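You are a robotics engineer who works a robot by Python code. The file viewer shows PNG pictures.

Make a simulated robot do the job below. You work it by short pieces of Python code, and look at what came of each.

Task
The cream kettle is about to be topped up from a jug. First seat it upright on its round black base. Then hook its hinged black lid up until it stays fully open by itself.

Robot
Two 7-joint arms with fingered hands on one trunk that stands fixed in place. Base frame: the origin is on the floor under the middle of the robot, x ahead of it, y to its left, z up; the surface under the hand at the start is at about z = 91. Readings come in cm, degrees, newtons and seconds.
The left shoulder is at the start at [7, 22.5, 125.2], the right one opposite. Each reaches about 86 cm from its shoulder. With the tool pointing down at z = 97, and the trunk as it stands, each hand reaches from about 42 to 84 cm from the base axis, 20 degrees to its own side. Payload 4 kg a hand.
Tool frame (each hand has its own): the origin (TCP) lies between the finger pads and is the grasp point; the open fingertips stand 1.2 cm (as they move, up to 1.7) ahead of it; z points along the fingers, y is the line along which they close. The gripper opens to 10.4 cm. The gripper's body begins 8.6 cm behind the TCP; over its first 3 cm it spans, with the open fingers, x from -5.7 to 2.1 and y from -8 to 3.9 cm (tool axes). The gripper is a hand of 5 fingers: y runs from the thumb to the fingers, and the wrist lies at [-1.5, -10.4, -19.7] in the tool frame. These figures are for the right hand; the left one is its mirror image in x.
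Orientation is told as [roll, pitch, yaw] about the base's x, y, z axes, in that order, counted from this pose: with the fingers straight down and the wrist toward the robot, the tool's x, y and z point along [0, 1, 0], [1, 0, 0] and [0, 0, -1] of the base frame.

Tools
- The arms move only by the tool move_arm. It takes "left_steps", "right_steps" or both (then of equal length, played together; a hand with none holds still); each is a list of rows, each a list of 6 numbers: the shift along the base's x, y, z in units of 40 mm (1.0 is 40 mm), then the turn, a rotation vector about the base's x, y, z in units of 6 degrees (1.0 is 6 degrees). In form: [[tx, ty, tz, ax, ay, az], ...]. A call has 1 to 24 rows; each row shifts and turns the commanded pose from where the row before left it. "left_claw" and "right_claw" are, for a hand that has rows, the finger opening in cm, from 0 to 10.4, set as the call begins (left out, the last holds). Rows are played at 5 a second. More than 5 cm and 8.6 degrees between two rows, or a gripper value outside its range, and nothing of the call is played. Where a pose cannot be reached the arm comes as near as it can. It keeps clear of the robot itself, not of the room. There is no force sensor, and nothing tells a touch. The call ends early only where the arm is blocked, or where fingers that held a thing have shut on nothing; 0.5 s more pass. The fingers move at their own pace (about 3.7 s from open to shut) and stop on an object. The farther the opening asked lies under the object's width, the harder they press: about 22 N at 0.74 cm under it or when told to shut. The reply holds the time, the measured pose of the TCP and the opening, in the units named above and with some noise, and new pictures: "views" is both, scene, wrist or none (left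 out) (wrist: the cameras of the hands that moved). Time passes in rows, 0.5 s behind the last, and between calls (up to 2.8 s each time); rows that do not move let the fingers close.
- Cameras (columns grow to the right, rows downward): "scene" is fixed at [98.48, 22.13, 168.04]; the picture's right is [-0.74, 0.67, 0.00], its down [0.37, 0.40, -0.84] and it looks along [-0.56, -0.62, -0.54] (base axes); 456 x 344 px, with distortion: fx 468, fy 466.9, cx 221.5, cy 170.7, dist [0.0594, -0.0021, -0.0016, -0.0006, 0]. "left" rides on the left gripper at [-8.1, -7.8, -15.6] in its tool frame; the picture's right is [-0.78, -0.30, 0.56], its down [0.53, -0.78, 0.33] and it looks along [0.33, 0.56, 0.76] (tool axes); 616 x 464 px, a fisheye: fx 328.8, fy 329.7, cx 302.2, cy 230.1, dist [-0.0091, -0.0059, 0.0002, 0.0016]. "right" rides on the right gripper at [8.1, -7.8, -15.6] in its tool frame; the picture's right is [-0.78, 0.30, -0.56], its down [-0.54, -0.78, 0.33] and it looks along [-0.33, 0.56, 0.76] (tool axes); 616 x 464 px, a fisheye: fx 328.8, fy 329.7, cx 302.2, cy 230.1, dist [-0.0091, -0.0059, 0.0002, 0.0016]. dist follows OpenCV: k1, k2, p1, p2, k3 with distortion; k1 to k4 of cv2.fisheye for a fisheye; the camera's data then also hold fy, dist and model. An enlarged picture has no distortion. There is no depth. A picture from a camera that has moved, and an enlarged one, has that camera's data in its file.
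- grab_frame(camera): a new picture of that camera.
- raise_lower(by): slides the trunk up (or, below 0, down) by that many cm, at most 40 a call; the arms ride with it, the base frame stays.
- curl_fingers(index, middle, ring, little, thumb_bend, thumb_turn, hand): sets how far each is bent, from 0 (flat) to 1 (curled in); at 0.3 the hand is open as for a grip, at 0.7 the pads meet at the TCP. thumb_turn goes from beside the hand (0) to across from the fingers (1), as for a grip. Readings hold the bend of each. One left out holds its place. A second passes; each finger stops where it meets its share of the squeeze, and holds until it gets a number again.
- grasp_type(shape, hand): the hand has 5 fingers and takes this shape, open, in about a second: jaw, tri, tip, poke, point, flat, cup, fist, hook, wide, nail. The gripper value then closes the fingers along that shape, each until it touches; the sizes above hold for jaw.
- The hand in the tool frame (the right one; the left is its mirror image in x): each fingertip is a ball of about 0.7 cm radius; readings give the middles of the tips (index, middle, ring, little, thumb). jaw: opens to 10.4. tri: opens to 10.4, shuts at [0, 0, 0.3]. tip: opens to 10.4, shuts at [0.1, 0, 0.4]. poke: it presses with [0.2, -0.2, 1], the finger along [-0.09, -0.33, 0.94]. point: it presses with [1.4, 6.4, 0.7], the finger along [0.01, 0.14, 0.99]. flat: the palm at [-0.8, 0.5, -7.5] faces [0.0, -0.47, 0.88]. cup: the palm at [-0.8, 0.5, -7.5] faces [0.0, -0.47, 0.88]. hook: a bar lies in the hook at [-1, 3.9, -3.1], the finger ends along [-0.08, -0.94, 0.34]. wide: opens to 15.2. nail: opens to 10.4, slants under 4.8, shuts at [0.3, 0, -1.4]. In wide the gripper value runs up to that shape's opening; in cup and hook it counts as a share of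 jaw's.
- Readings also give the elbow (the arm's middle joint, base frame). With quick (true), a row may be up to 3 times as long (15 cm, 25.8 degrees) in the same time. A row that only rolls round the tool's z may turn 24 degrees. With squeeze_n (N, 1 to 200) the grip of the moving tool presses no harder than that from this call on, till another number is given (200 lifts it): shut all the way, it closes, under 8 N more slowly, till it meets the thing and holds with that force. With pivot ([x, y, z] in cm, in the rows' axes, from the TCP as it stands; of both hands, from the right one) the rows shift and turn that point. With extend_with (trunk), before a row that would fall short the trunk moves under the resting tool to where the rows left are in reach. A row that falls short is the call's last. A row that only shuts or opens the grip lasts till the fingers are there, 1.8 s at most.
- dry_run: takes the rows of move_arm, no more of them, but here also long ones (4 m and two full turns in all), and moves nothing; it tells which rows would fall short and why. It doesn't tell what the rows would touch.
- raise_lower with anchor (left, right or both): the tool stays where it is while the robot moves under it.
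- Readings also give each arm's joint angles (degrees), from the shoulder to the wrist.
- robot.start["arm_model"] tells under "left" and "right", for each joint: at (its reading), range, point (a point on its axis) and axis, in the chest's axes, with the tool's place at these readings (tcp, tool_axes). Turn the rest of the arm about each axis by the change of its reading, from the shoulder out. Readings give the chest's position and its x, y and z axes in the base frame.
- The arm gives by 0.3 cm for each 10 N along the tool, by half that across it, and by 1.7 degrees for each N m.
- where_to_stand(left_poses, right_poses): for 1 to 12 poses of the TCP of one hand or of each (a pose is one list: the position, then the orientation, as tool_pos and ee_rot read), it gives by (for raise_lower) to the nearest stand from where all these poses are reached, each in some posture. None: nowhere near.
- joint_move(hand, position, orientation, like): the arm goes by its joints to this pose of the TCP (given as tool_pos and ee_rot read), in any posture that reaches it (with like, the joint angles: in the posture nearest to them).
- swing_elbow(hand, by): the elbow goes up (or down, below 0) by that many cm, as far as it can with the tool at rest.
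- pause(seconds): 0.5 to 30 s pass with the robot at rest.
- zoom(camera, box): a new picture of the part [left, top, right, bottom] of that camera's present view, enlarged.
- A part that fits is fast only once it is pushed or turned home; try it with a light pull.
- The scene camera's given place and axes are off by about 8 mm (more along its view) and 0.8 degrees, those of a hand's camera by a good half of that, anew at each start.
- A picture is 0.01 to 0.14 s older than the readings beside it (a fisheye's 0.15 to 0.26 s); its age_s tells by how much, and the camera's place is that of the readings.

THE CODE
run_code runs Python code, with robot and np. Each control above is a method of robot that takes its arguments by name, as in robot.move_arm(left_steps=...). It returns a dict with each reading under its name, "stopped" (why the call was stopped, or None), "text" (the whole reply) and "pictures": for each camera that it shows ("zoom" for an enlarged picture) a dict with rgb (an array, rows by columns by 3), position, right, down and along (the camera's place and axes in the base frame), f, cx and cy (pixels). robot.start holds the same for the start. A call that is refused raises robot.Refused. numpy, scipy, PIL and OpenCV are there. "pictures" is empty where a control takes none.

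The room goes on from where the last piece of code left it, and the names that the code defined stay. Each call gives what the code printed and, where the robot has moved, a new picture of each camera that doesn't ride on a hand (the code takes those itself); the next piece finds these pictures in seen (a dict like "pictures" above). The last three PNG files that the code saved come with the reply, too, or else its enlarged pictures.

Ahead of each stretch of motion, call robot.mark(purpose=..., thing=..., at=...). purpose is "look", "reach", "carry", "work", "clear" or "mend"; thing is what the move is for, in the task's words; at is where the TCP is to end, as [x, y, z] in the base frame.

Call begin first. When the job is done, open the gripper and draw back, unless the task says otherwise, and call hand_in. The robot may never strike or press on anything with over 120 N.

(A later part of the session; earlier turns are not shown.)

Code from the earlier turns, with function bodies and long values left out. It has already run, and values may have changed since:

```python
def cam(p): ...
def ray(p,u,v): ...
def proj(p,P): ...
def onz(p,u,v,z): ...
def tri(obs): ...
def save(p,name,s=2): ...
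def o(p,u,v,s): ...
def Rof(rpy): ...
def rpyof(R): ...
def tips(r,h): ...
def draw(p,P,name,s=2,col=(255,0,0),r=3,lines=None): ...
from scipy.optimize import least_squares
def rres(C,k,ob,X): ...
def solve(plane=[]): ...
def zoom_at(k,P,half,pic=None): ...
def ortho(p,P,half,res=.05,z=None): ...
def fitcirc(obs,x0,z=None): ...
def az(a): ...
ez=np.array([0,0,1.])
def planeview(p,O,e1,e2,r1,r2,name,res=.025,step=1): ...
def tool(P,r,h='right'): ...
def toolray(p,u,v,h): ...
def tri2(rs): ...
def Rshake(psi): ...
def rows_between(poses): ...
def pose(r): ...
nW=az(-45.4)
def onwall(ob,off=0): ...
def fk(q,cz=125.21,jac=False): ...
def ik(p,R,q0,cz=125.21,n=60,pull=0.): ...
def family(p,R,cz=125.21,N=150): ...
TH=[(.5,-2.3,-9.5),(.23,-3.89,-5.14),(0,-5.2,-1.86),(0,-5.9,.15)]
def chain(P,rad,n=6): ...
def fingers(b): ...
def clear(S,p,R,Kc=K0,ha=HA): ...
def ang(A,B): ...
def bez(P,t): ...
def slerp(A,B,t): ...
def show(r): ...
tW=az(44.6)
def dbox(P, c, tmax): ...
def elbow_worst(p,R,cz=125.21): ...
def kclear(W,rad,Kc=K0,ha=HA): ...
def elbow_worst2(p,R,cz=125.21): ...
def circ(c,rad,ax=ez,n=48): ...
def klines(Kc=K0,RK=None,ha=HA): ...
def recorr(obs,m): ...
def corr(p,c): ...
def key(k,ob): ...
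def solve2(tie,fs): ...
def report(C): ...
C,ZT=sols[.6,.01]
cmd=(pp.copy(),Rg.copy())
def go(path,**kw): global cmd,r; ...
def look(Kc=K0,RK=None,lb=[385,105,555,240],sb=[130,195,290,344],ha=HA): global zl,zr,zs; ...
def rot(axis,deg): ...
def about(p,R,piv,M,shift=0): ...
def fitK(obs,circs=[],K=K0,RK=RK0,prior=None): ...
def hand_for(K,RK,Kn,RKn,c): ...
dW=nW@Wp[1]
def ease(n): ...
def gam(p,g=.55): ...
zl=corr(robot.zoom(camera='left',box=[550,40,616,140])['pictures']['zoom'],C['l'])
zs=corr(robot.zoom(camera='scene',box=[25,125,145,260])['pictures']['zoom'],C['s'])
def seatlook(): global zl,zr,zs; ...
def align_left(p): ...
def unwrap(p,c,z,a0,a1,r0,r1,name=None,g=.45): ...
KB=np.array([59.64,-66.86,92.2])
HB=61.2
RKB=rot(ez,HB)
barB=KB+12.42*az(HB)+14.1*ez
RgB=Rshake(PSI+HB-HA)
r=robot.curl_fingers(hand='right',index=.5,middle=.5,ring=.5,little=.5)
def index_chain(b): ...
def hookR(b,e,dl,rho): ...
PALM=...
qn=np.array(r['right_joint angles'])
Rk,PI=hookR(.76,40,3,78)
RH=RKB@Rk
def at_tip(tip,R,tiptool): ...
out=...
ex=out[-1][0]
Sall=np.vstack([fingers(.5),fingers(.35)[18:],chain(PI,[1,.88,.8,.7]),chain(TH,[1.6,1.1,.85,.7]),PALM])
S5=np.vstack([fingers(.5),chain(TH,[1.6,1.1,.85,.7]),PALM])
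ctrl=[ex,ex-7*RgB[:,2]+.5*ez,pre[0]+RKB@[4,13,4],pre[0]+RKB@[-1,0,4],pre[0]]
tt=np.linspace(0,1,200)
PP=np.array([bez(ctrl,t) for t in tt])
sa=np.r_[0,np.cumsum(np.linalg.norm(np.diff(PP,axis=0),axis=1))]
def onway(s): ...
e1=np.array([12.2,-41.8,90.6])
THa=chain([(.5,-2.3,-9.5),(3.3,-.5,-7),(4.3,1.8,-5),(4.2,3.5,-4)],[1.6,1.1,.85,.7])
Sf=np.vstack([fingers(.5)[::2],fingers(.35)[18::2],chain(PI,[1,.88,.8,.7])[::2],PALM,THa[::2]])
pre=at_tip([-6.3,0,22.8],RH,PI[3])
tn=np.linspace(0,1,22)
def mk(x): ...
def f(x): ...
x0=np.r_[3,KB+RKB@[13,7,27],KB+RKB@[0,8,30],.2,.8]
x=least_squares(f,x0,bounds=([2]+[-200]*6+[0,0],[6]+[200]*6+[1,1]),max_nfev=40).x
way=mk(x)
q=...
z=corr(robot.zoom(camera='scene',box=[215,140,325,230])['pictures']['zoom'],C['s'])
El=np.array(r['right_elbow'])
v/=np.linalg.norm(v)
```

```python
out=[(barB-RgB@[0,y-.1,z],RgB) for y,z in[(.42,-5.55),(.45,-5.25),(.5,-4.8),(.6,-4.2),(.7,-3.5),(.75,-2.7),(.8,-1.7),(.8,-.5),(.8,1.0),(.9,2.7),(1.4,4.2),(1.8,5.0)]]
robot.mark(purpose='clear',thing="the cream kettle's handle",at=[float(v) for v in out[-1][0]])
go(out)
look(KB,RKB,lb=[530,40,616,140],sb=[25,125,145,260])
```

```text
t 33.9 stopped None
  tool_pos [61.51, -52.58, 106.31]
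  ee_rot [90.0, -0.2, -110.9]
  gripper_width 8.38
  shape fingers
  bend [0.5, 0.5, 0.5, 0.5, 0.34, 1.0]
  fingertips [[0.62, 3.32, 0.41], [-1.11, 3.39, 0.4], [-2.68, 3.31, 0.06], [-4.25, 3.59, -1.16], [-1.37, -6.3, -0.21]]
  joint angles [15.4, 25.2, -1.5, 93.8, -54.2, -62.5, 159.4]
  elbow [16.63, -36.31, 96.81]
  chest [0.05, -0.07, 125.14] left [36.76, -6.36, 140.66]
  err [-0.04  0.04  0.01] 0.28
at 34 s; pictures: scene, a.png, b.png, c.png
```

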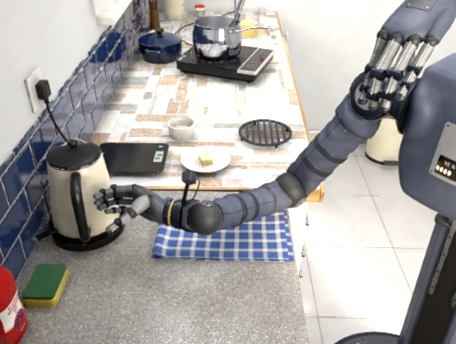

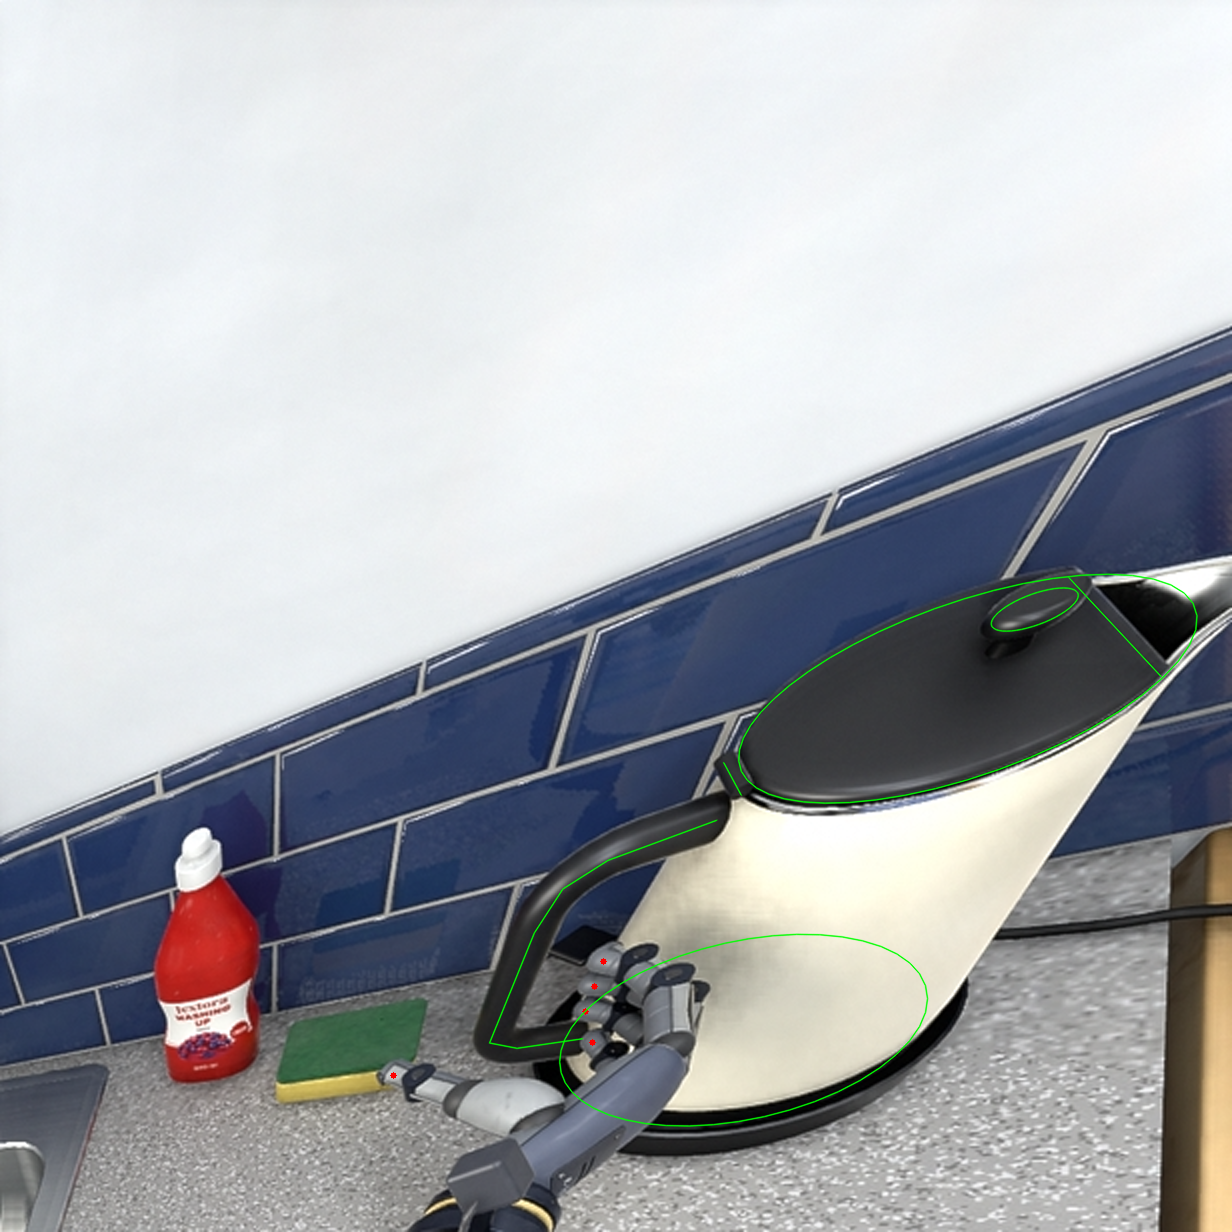

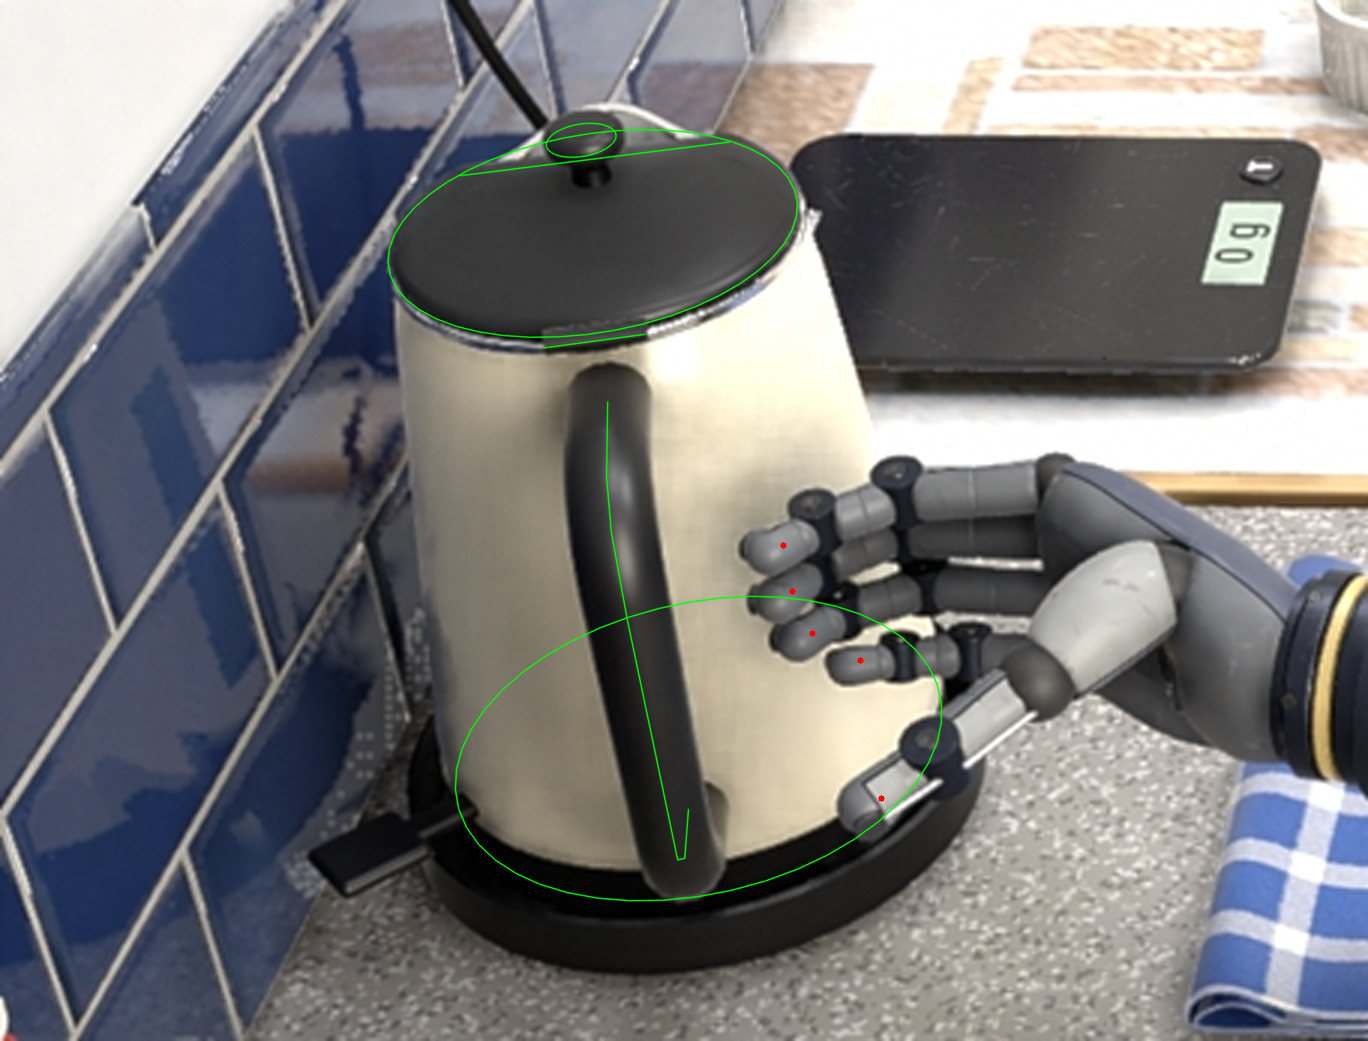

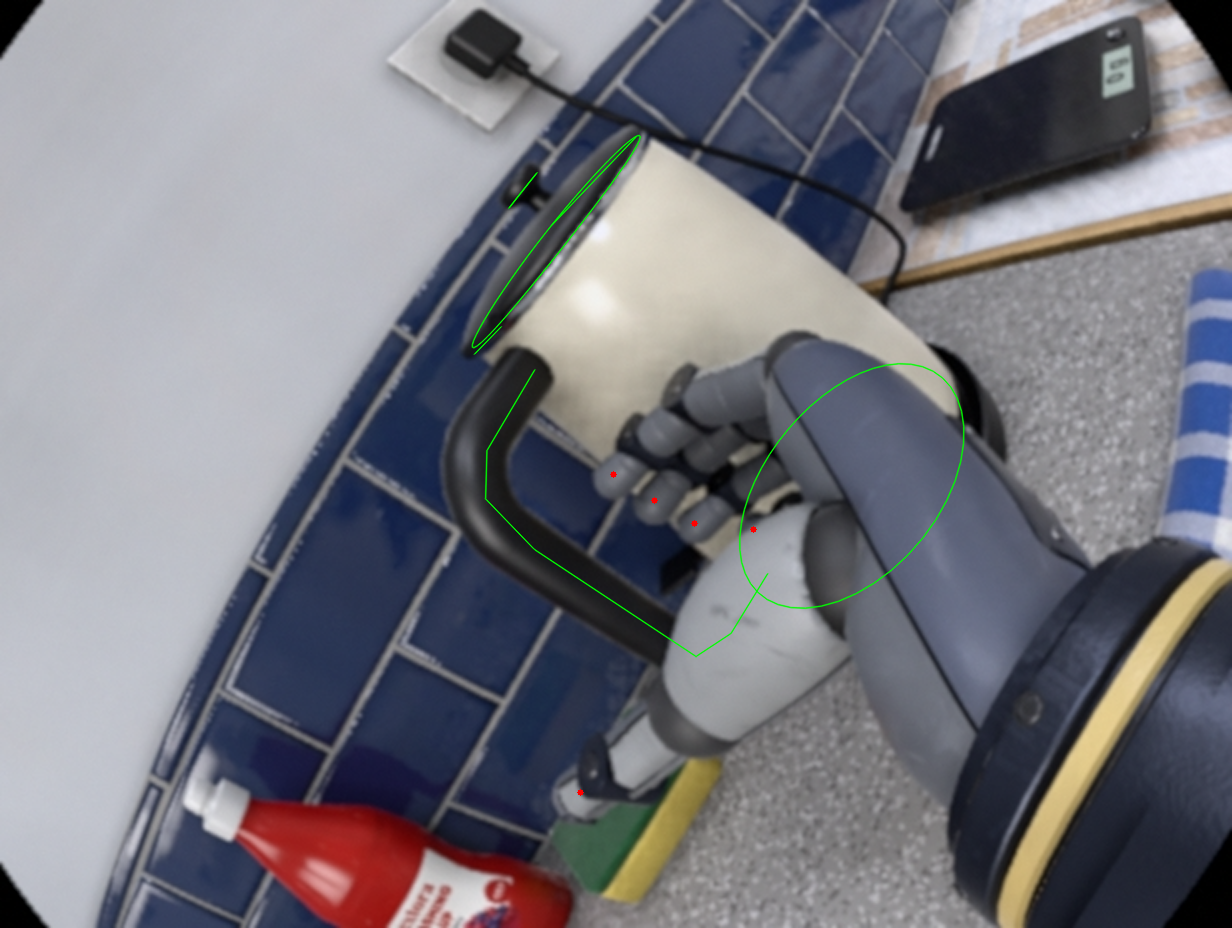

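```python
p,R=pose(r);cl=[kclear(Sf[:,:3]@R.T+p+h*ez,Sf[:,3],KB,HB).round(2) for h in(0,2,4,6,8,10)];print(cl)
if min(cl)>.7:
    robot.mark(purpose='reach',thing="the kettle's hinged black lid",at=[float(v) for v in pre[0]])
    r=robot.curl_fingers(hand='right',index=.76,middle=.35,ring=.35,little=.35,thumb_bend=.1,thumb_turn=0);show(r)
    r=robot.raise_lower(by=10);show(r);cmd=(cmd[0]+10*ez,cmd[1]);print(pose(r)[0]-cmd[0])
    look(KB,RKB,lb=[530,50,616,160],sb=[25,110,185,240])
```

```text
[np.float64(1.61), np.float64(1.81), np.float64(2.0), np.float64(2.19), np.float64(2.33), np.float64(2.67)]
t 35.1 stopped None
  tool_pos [61.51, -52.59, 106.3]
  ee_rot [90.0, -0.2, -110.9]
  gripper_width 6.71
  shape fingers
  bend [0.74, 0.35, 0.35, 0.42, 0.02, 0.77]
  fingertips [[0.55, -0.05, -0.4], [-1.13, 5.15, 0.37], [-2.7, 5.3, 0.0], [-4.23, 4.72, -1.35], [3.55, -7.62, -0.98]]
  joint angles [15.4, 25.2, -1.5, 93.7, -54.2, -62.4, 159.4]
  elbow [16.82, -36.55, 96.75]
  chest [0.04, -0.07, 125.14] left [36.74, -6.36, 140.67]
t 36.8 stopped None
  tool_pos [61.68, -52.63, 116.14]
  ee_rot [89.9, -0.1, -110.9]
  gripper_width 9.43
  shape fingers
  bend [0.76, 0.35, 0.35, 0.35, 0.16, 0.33]
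  fingertips [[0.5, -0.56, -0.52], [-1.13, 5.15, 0.37], [-2.7, 5.3, 0.0], [-4.28, 5.37, -1.69], [9.06, -5.95, -4.63]]
  joint angles [15.3, 25.4, -1.7, 93.5, -54.2, -62.5, 159.8]
  elbow [16.58, -36.7, 107.11]
  chest [0.04, 0.02, 135.11] left [36.83, -6.44, 150.76]
[ 0.13 -0.01 -0.16]
at 37 s; pictures: scene, a.png, b.png, c.png
```

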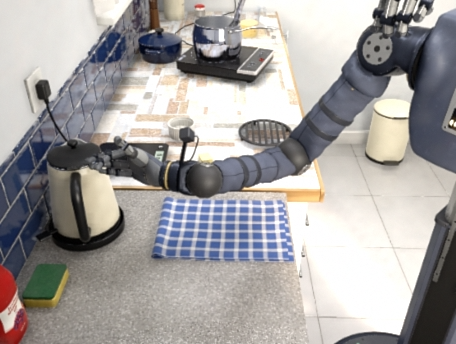

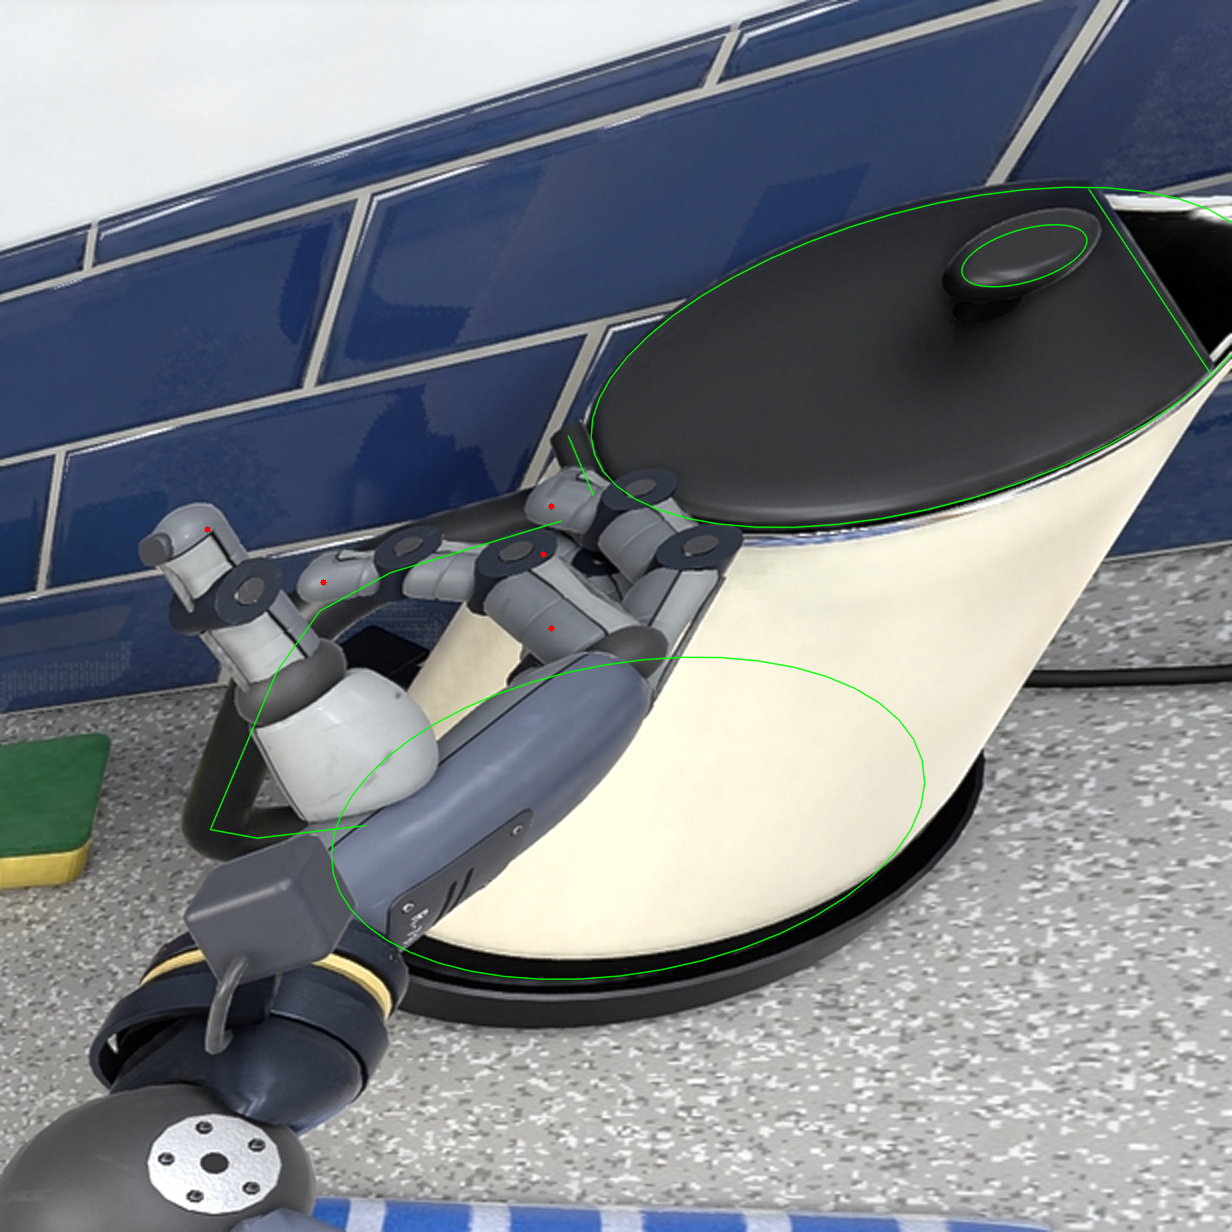

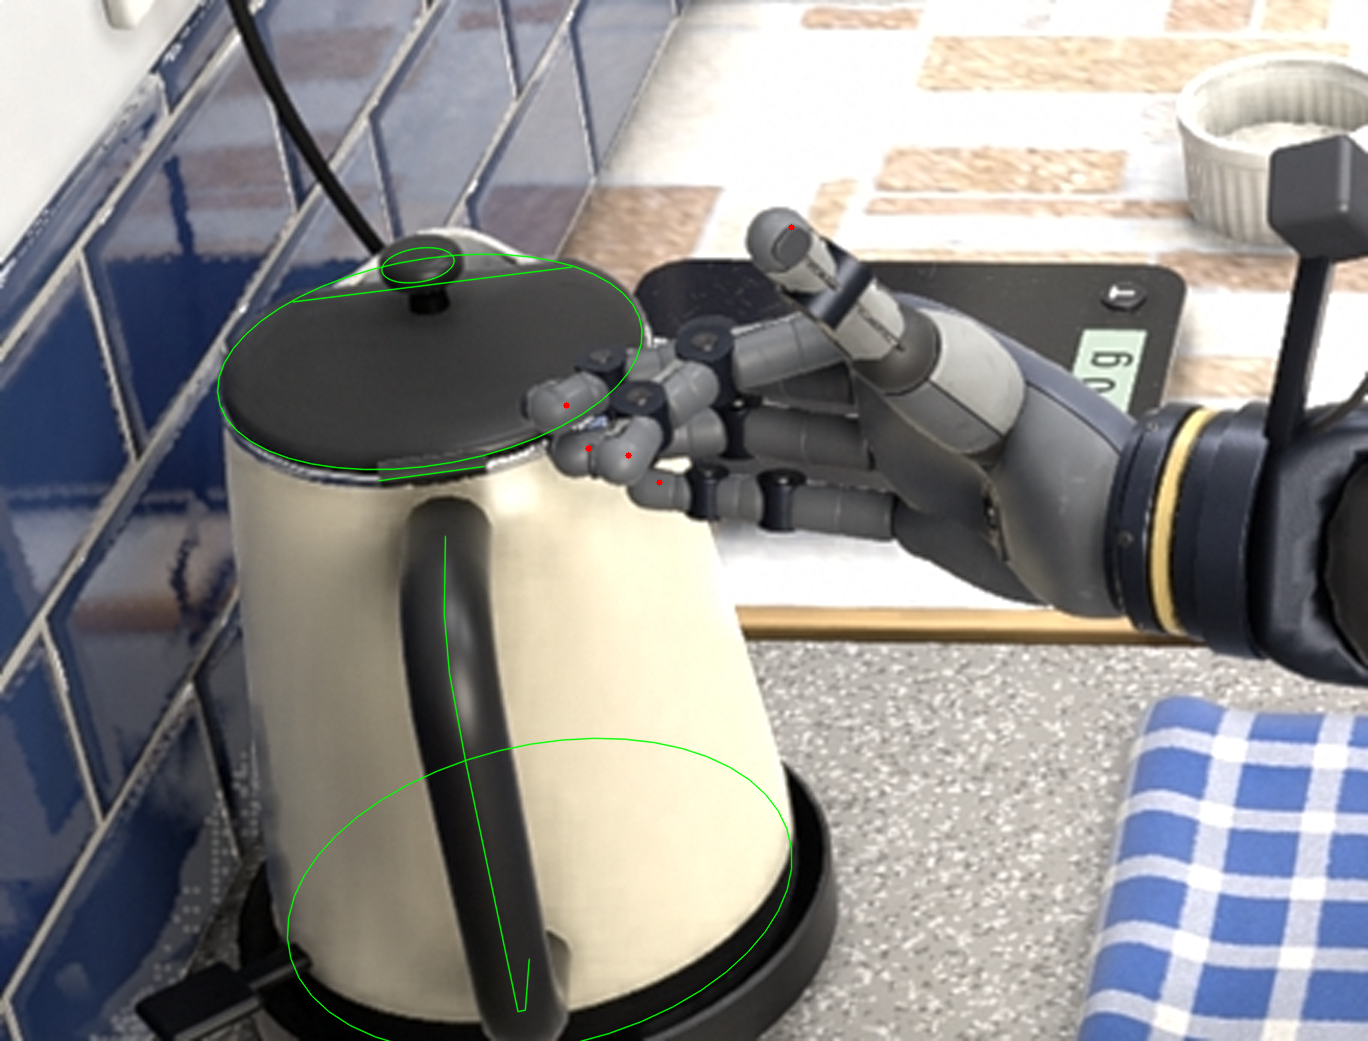

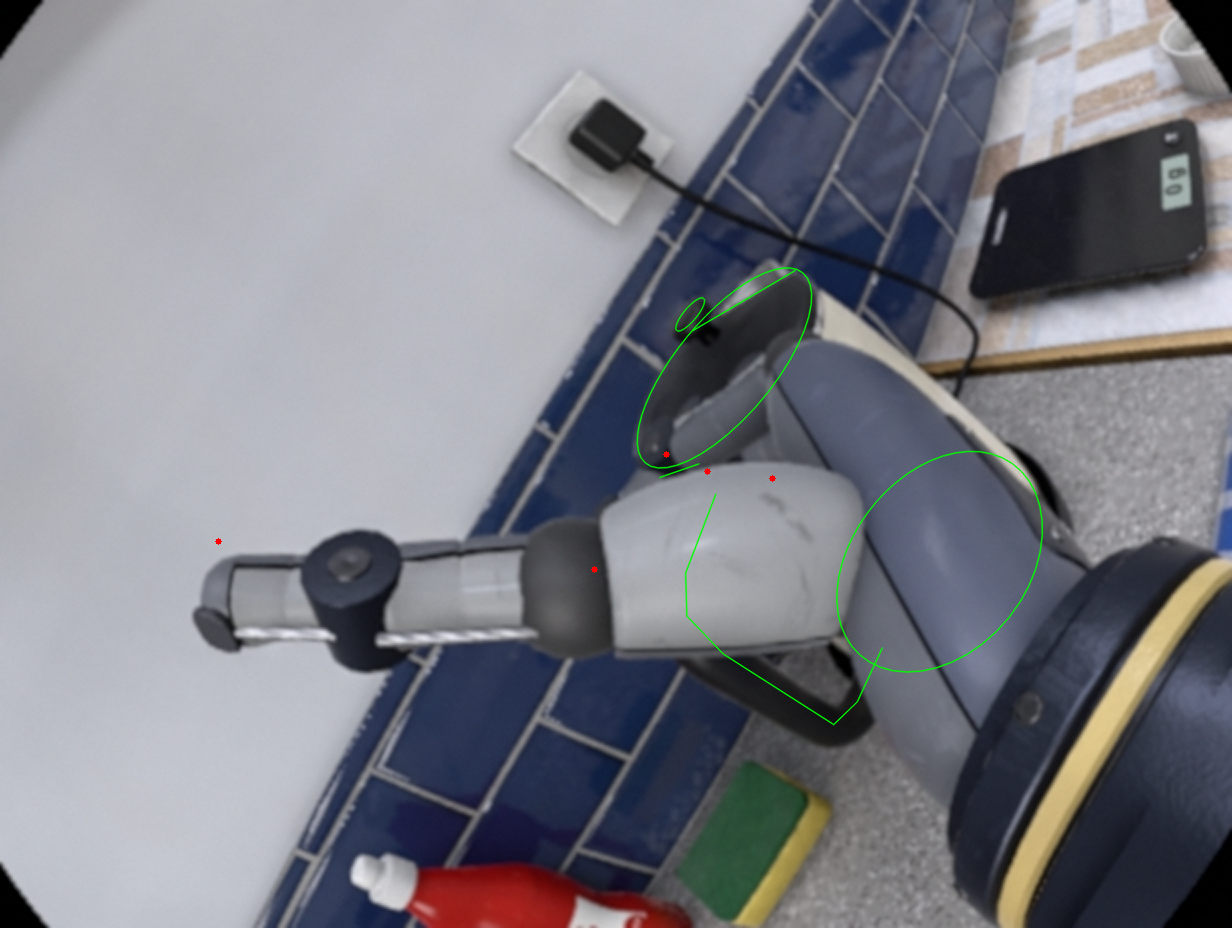

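```python
for nm,a,b in[('PIP',(517,550),(706,343)),('DIP',(408,547),(641,400)),('tip',(327,578),(617,457))]:
    X,e=tri([o(zl,*a,2),o(zs,*b,3)]);print(nm,tool(X,r),e)
print(PI)
TIP=np.array([.5,-.56,-.52])
pre=at_tip([-6.1,0,22.0],RH,TIP);a0=cmd
def thumb_to(t): return chain([(.5,-2.3,-9.5),np.array([.5,-2.3,-9.5])*.55+.45*np.array(t),t],[1.6,1.15,.75])
Sf=np.vstack([fingers(.35)[18:],chain(PI,[1,.88,.8,.7]),PALM,thumb_to([9.06,-5.95,-4.63]),thumb_to([10.5,-1,-7])])
ctrl=[a0[0],KB+RKB@[7,6,28],KB+RKB@[-8,0,28.5],pre[0]]
path=[(bez(ctrl,t),slerp(a0[1],RH,min(1,t*1.05))) for t in ease(14)]
cl=[kclear(Sf[:,:3]@R.T+p,Sf[:,3],KB,HB).round(1) for p,R in path];wl=[(dW-(Sf[:,:3]@R.T+p)@nW-Sf[:,3]).min().round(1) for p,R in path]
pl=[(np.linalg.norm(Sf[:,:3]@R.T+p-[56.97,-82.2,122.5],axis=1)-Sf[:,3]-2.5).min().round(1) for p,R in path]
print(np.array(cl),np.array(wl),np.array(pl))
d=robot.dry_run(right_steps=rows_between([cmd]+path+[at_tip(t,RH,TIP) for t in([-4,0,18.5],[0,0,26],[6,0,29],[10,0,28])]))['text'];print(d)
if 'every row is in reach' in d and min(cl)>.9 and min(wl)>2 and min(pl)>1:
    robot.mark(purpose='reach',thing="the kettle's hinged black lid",at=[float(v) for v in pre[0]])
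    go(path);look(KB,RKB,lb=[560,50,616,130],sb=[25,85,145,185])
```

```text
PIP [ 1.55  2.47 -3.16] [0.09, 0.09]
DIP [ 1.18  0.95 -1.16] [0.08, 0.08]
tip [ 0.35 -0.35 -0.28] [0.02, 0.02]
[[ 1.05  3.05 -7.95]
 [ 0.85  2.57 -3.4 ]
 [ 0.68  0.9  -1.47]
 [ 0.5  -0.54 -0.81]]
[2.5 2.  1.7 1.3 2.2 2.6 3.8 4.  3.6 3.5 2.9 1.9 1.2 1. ] [16.7 16.5 16.  15.1 13.8 12.1 10.2  8.3  6.7  5.5  4.8  4.4  4.3  4.3] [21.8 20.9 19.4 17.3 14.6 11.6  8.5  5.7  3.7  2.7  2.5  2.9  3.4  3.6]
every row is in reach
right fingertips at the last pose, as now bent (base frame): [[64.6, -58.1, 120.1], [64.9, -64.0, 121.6], [63.8, -64.7, 120.6], [61.5, -65.1, 120.1], [64.6, -48.5, 125.5]]
t 40.0 stopped None
  tool_pos [57.05, -73.16, 113.74]
  ee_rot [61.3, -31.2, -87.4]
  gripper_width 12.13
  shape fingers
  bend [0.76, 0.35, 0.35, 0.34, 0.02, 0.06]
  fingertips [[0.5, -0.56, -0.52], [-1.13, 5.15, 0.37], [-2.7, 5.3, 0.0], [-4.44, 5.31, -1.62], [10.69, -4.31, -8.81]]
  joint angles [0.9, 56.9, 7.2, 74.7, -35.1, -26.2, 140.5]
  elbow [9.43, -50.3, 117.22]
  chest [0.04, -0.04, 135.02] left [36.69, -6.43, 150.69]
  err [ 0.1  -0.13 -0.16] 0.11
at 40 s; pictures: scene, a.png, b.png, c.png
```

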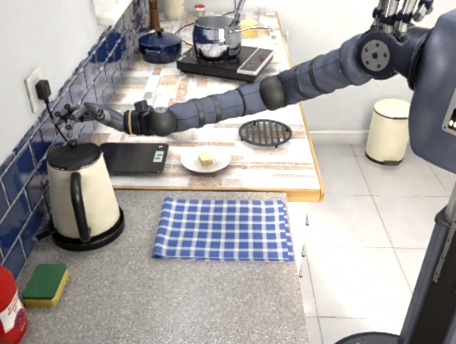

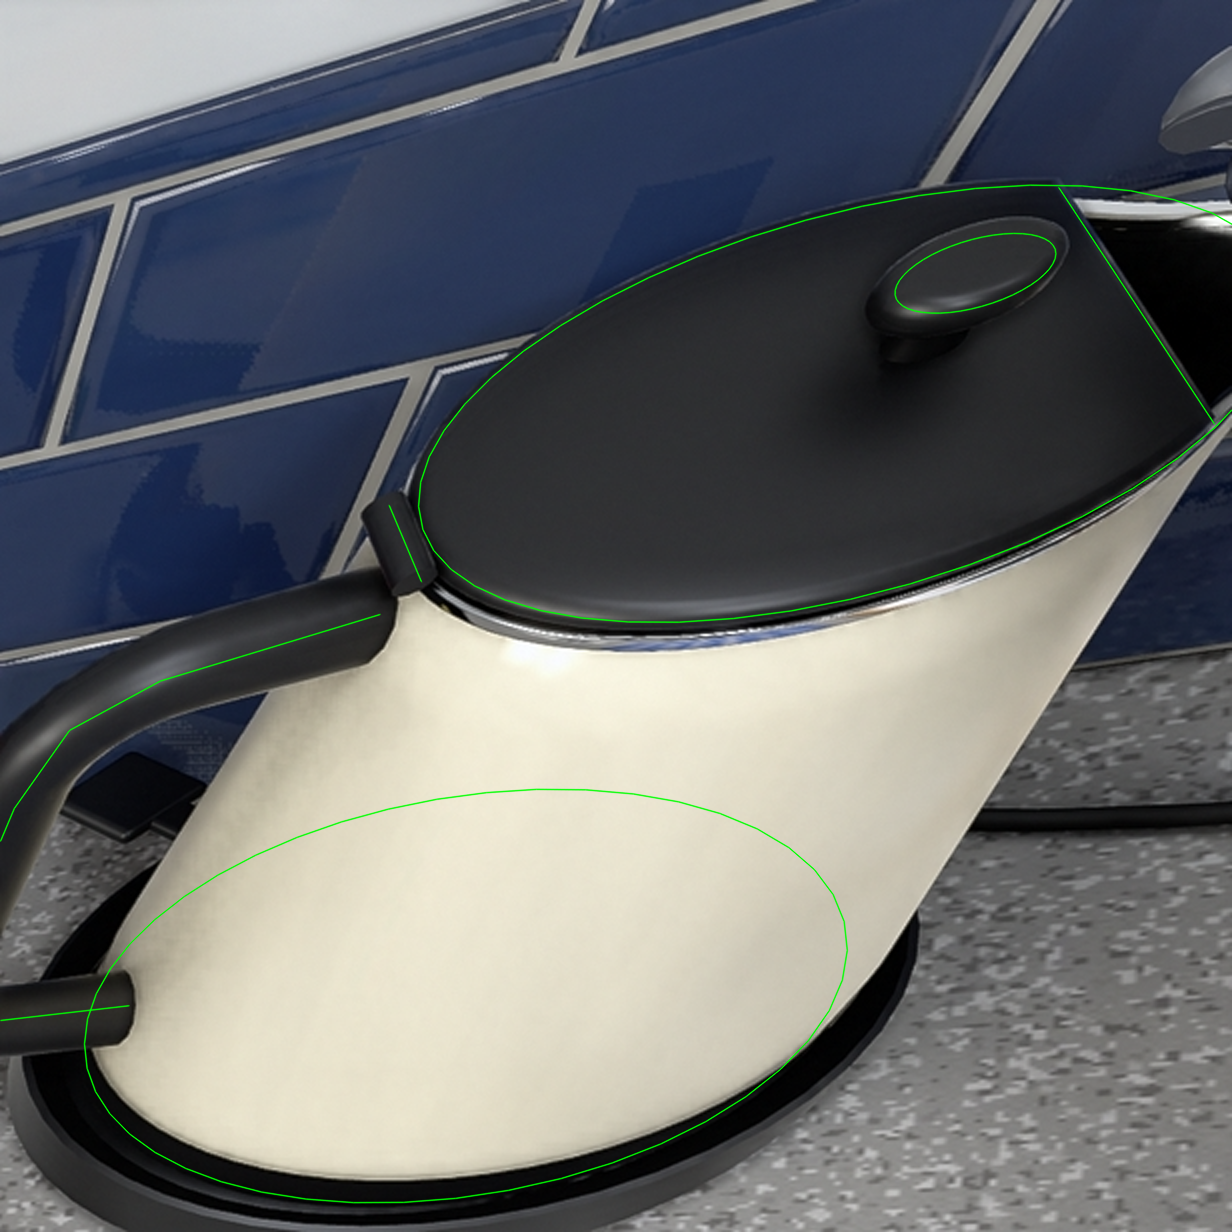

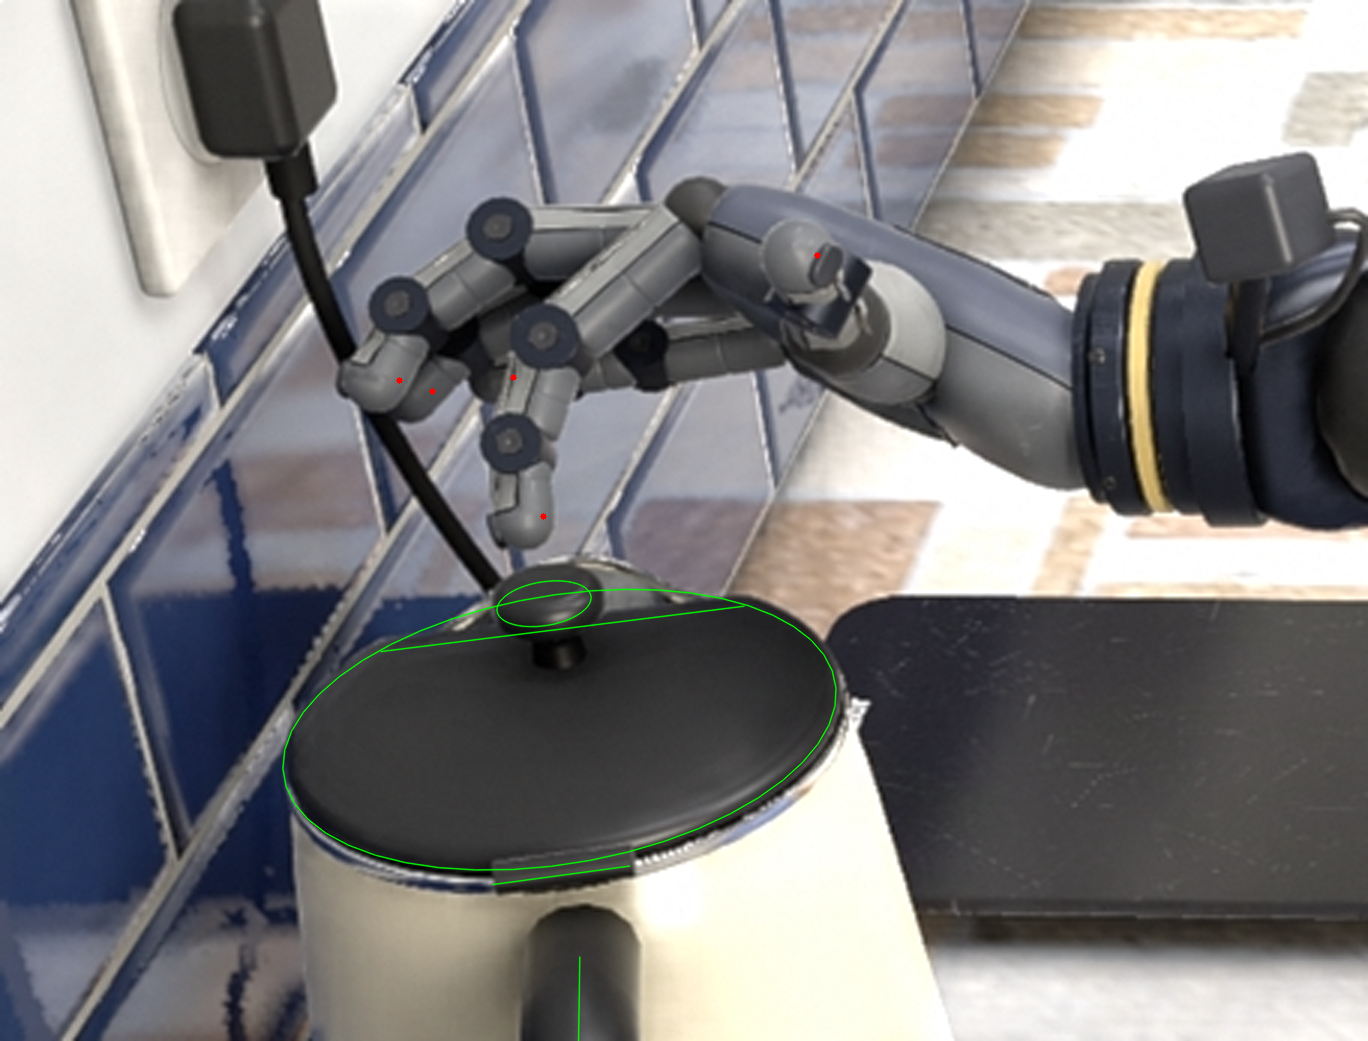

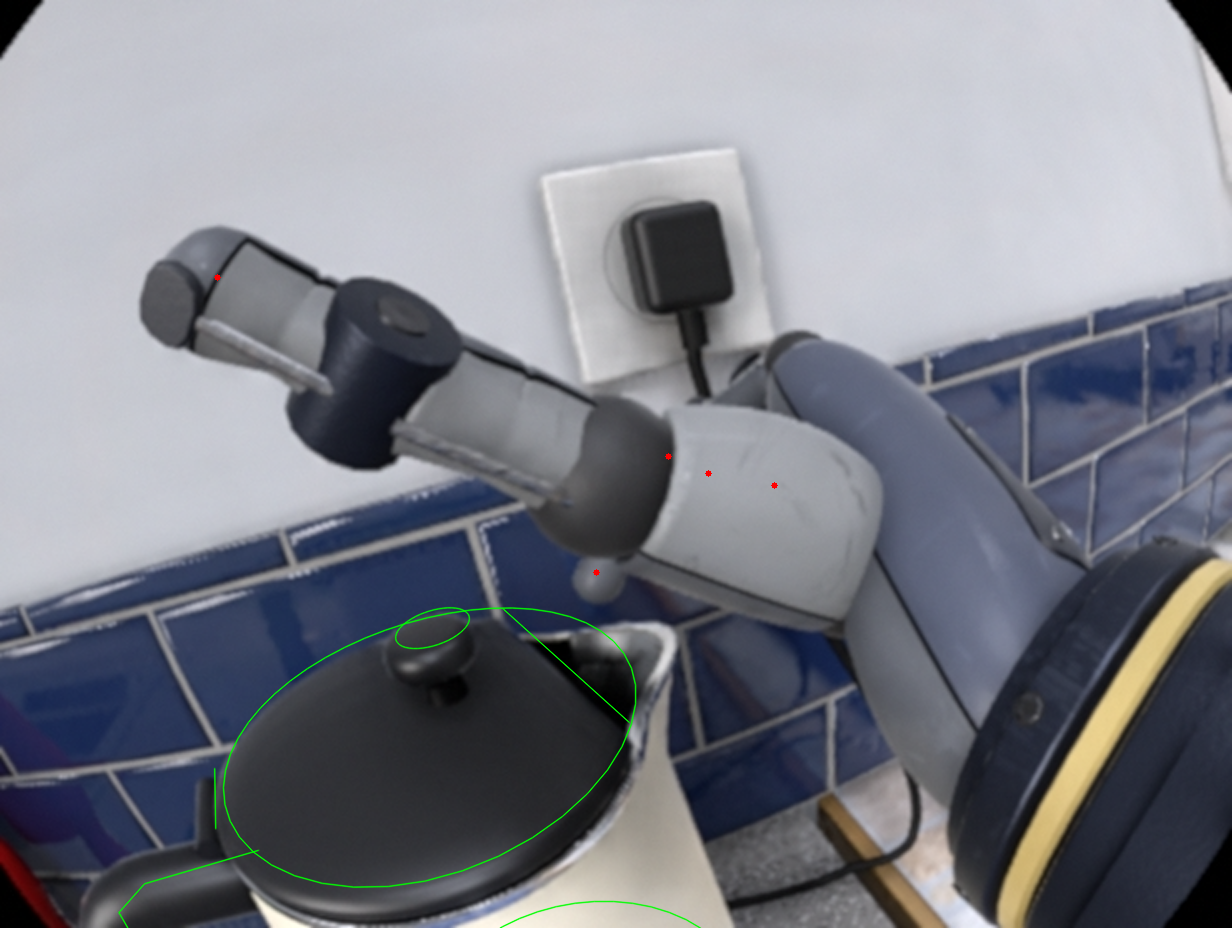

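```python
hr=corr(robot.zoom(camera='right',box=[85,260,355,464])['pictures']['zoom'],C['r']);save(gam(hr,.7),'a.png',2)
hr2=corr(robot.zoom(camera='right',box=[225,265,350,385])['pictures']['zoom'],C['r']);save(gam(hr2,.7),'b.png',2)
hs=corr(robot.zoom(camera='scene',box=[35,112,115,176])['pictures']['zoom'],C['s']);save(gam(hs,.7),'c.png',3)
```

```text
at 40 s; pictures: a.png, b.png, c.png
```

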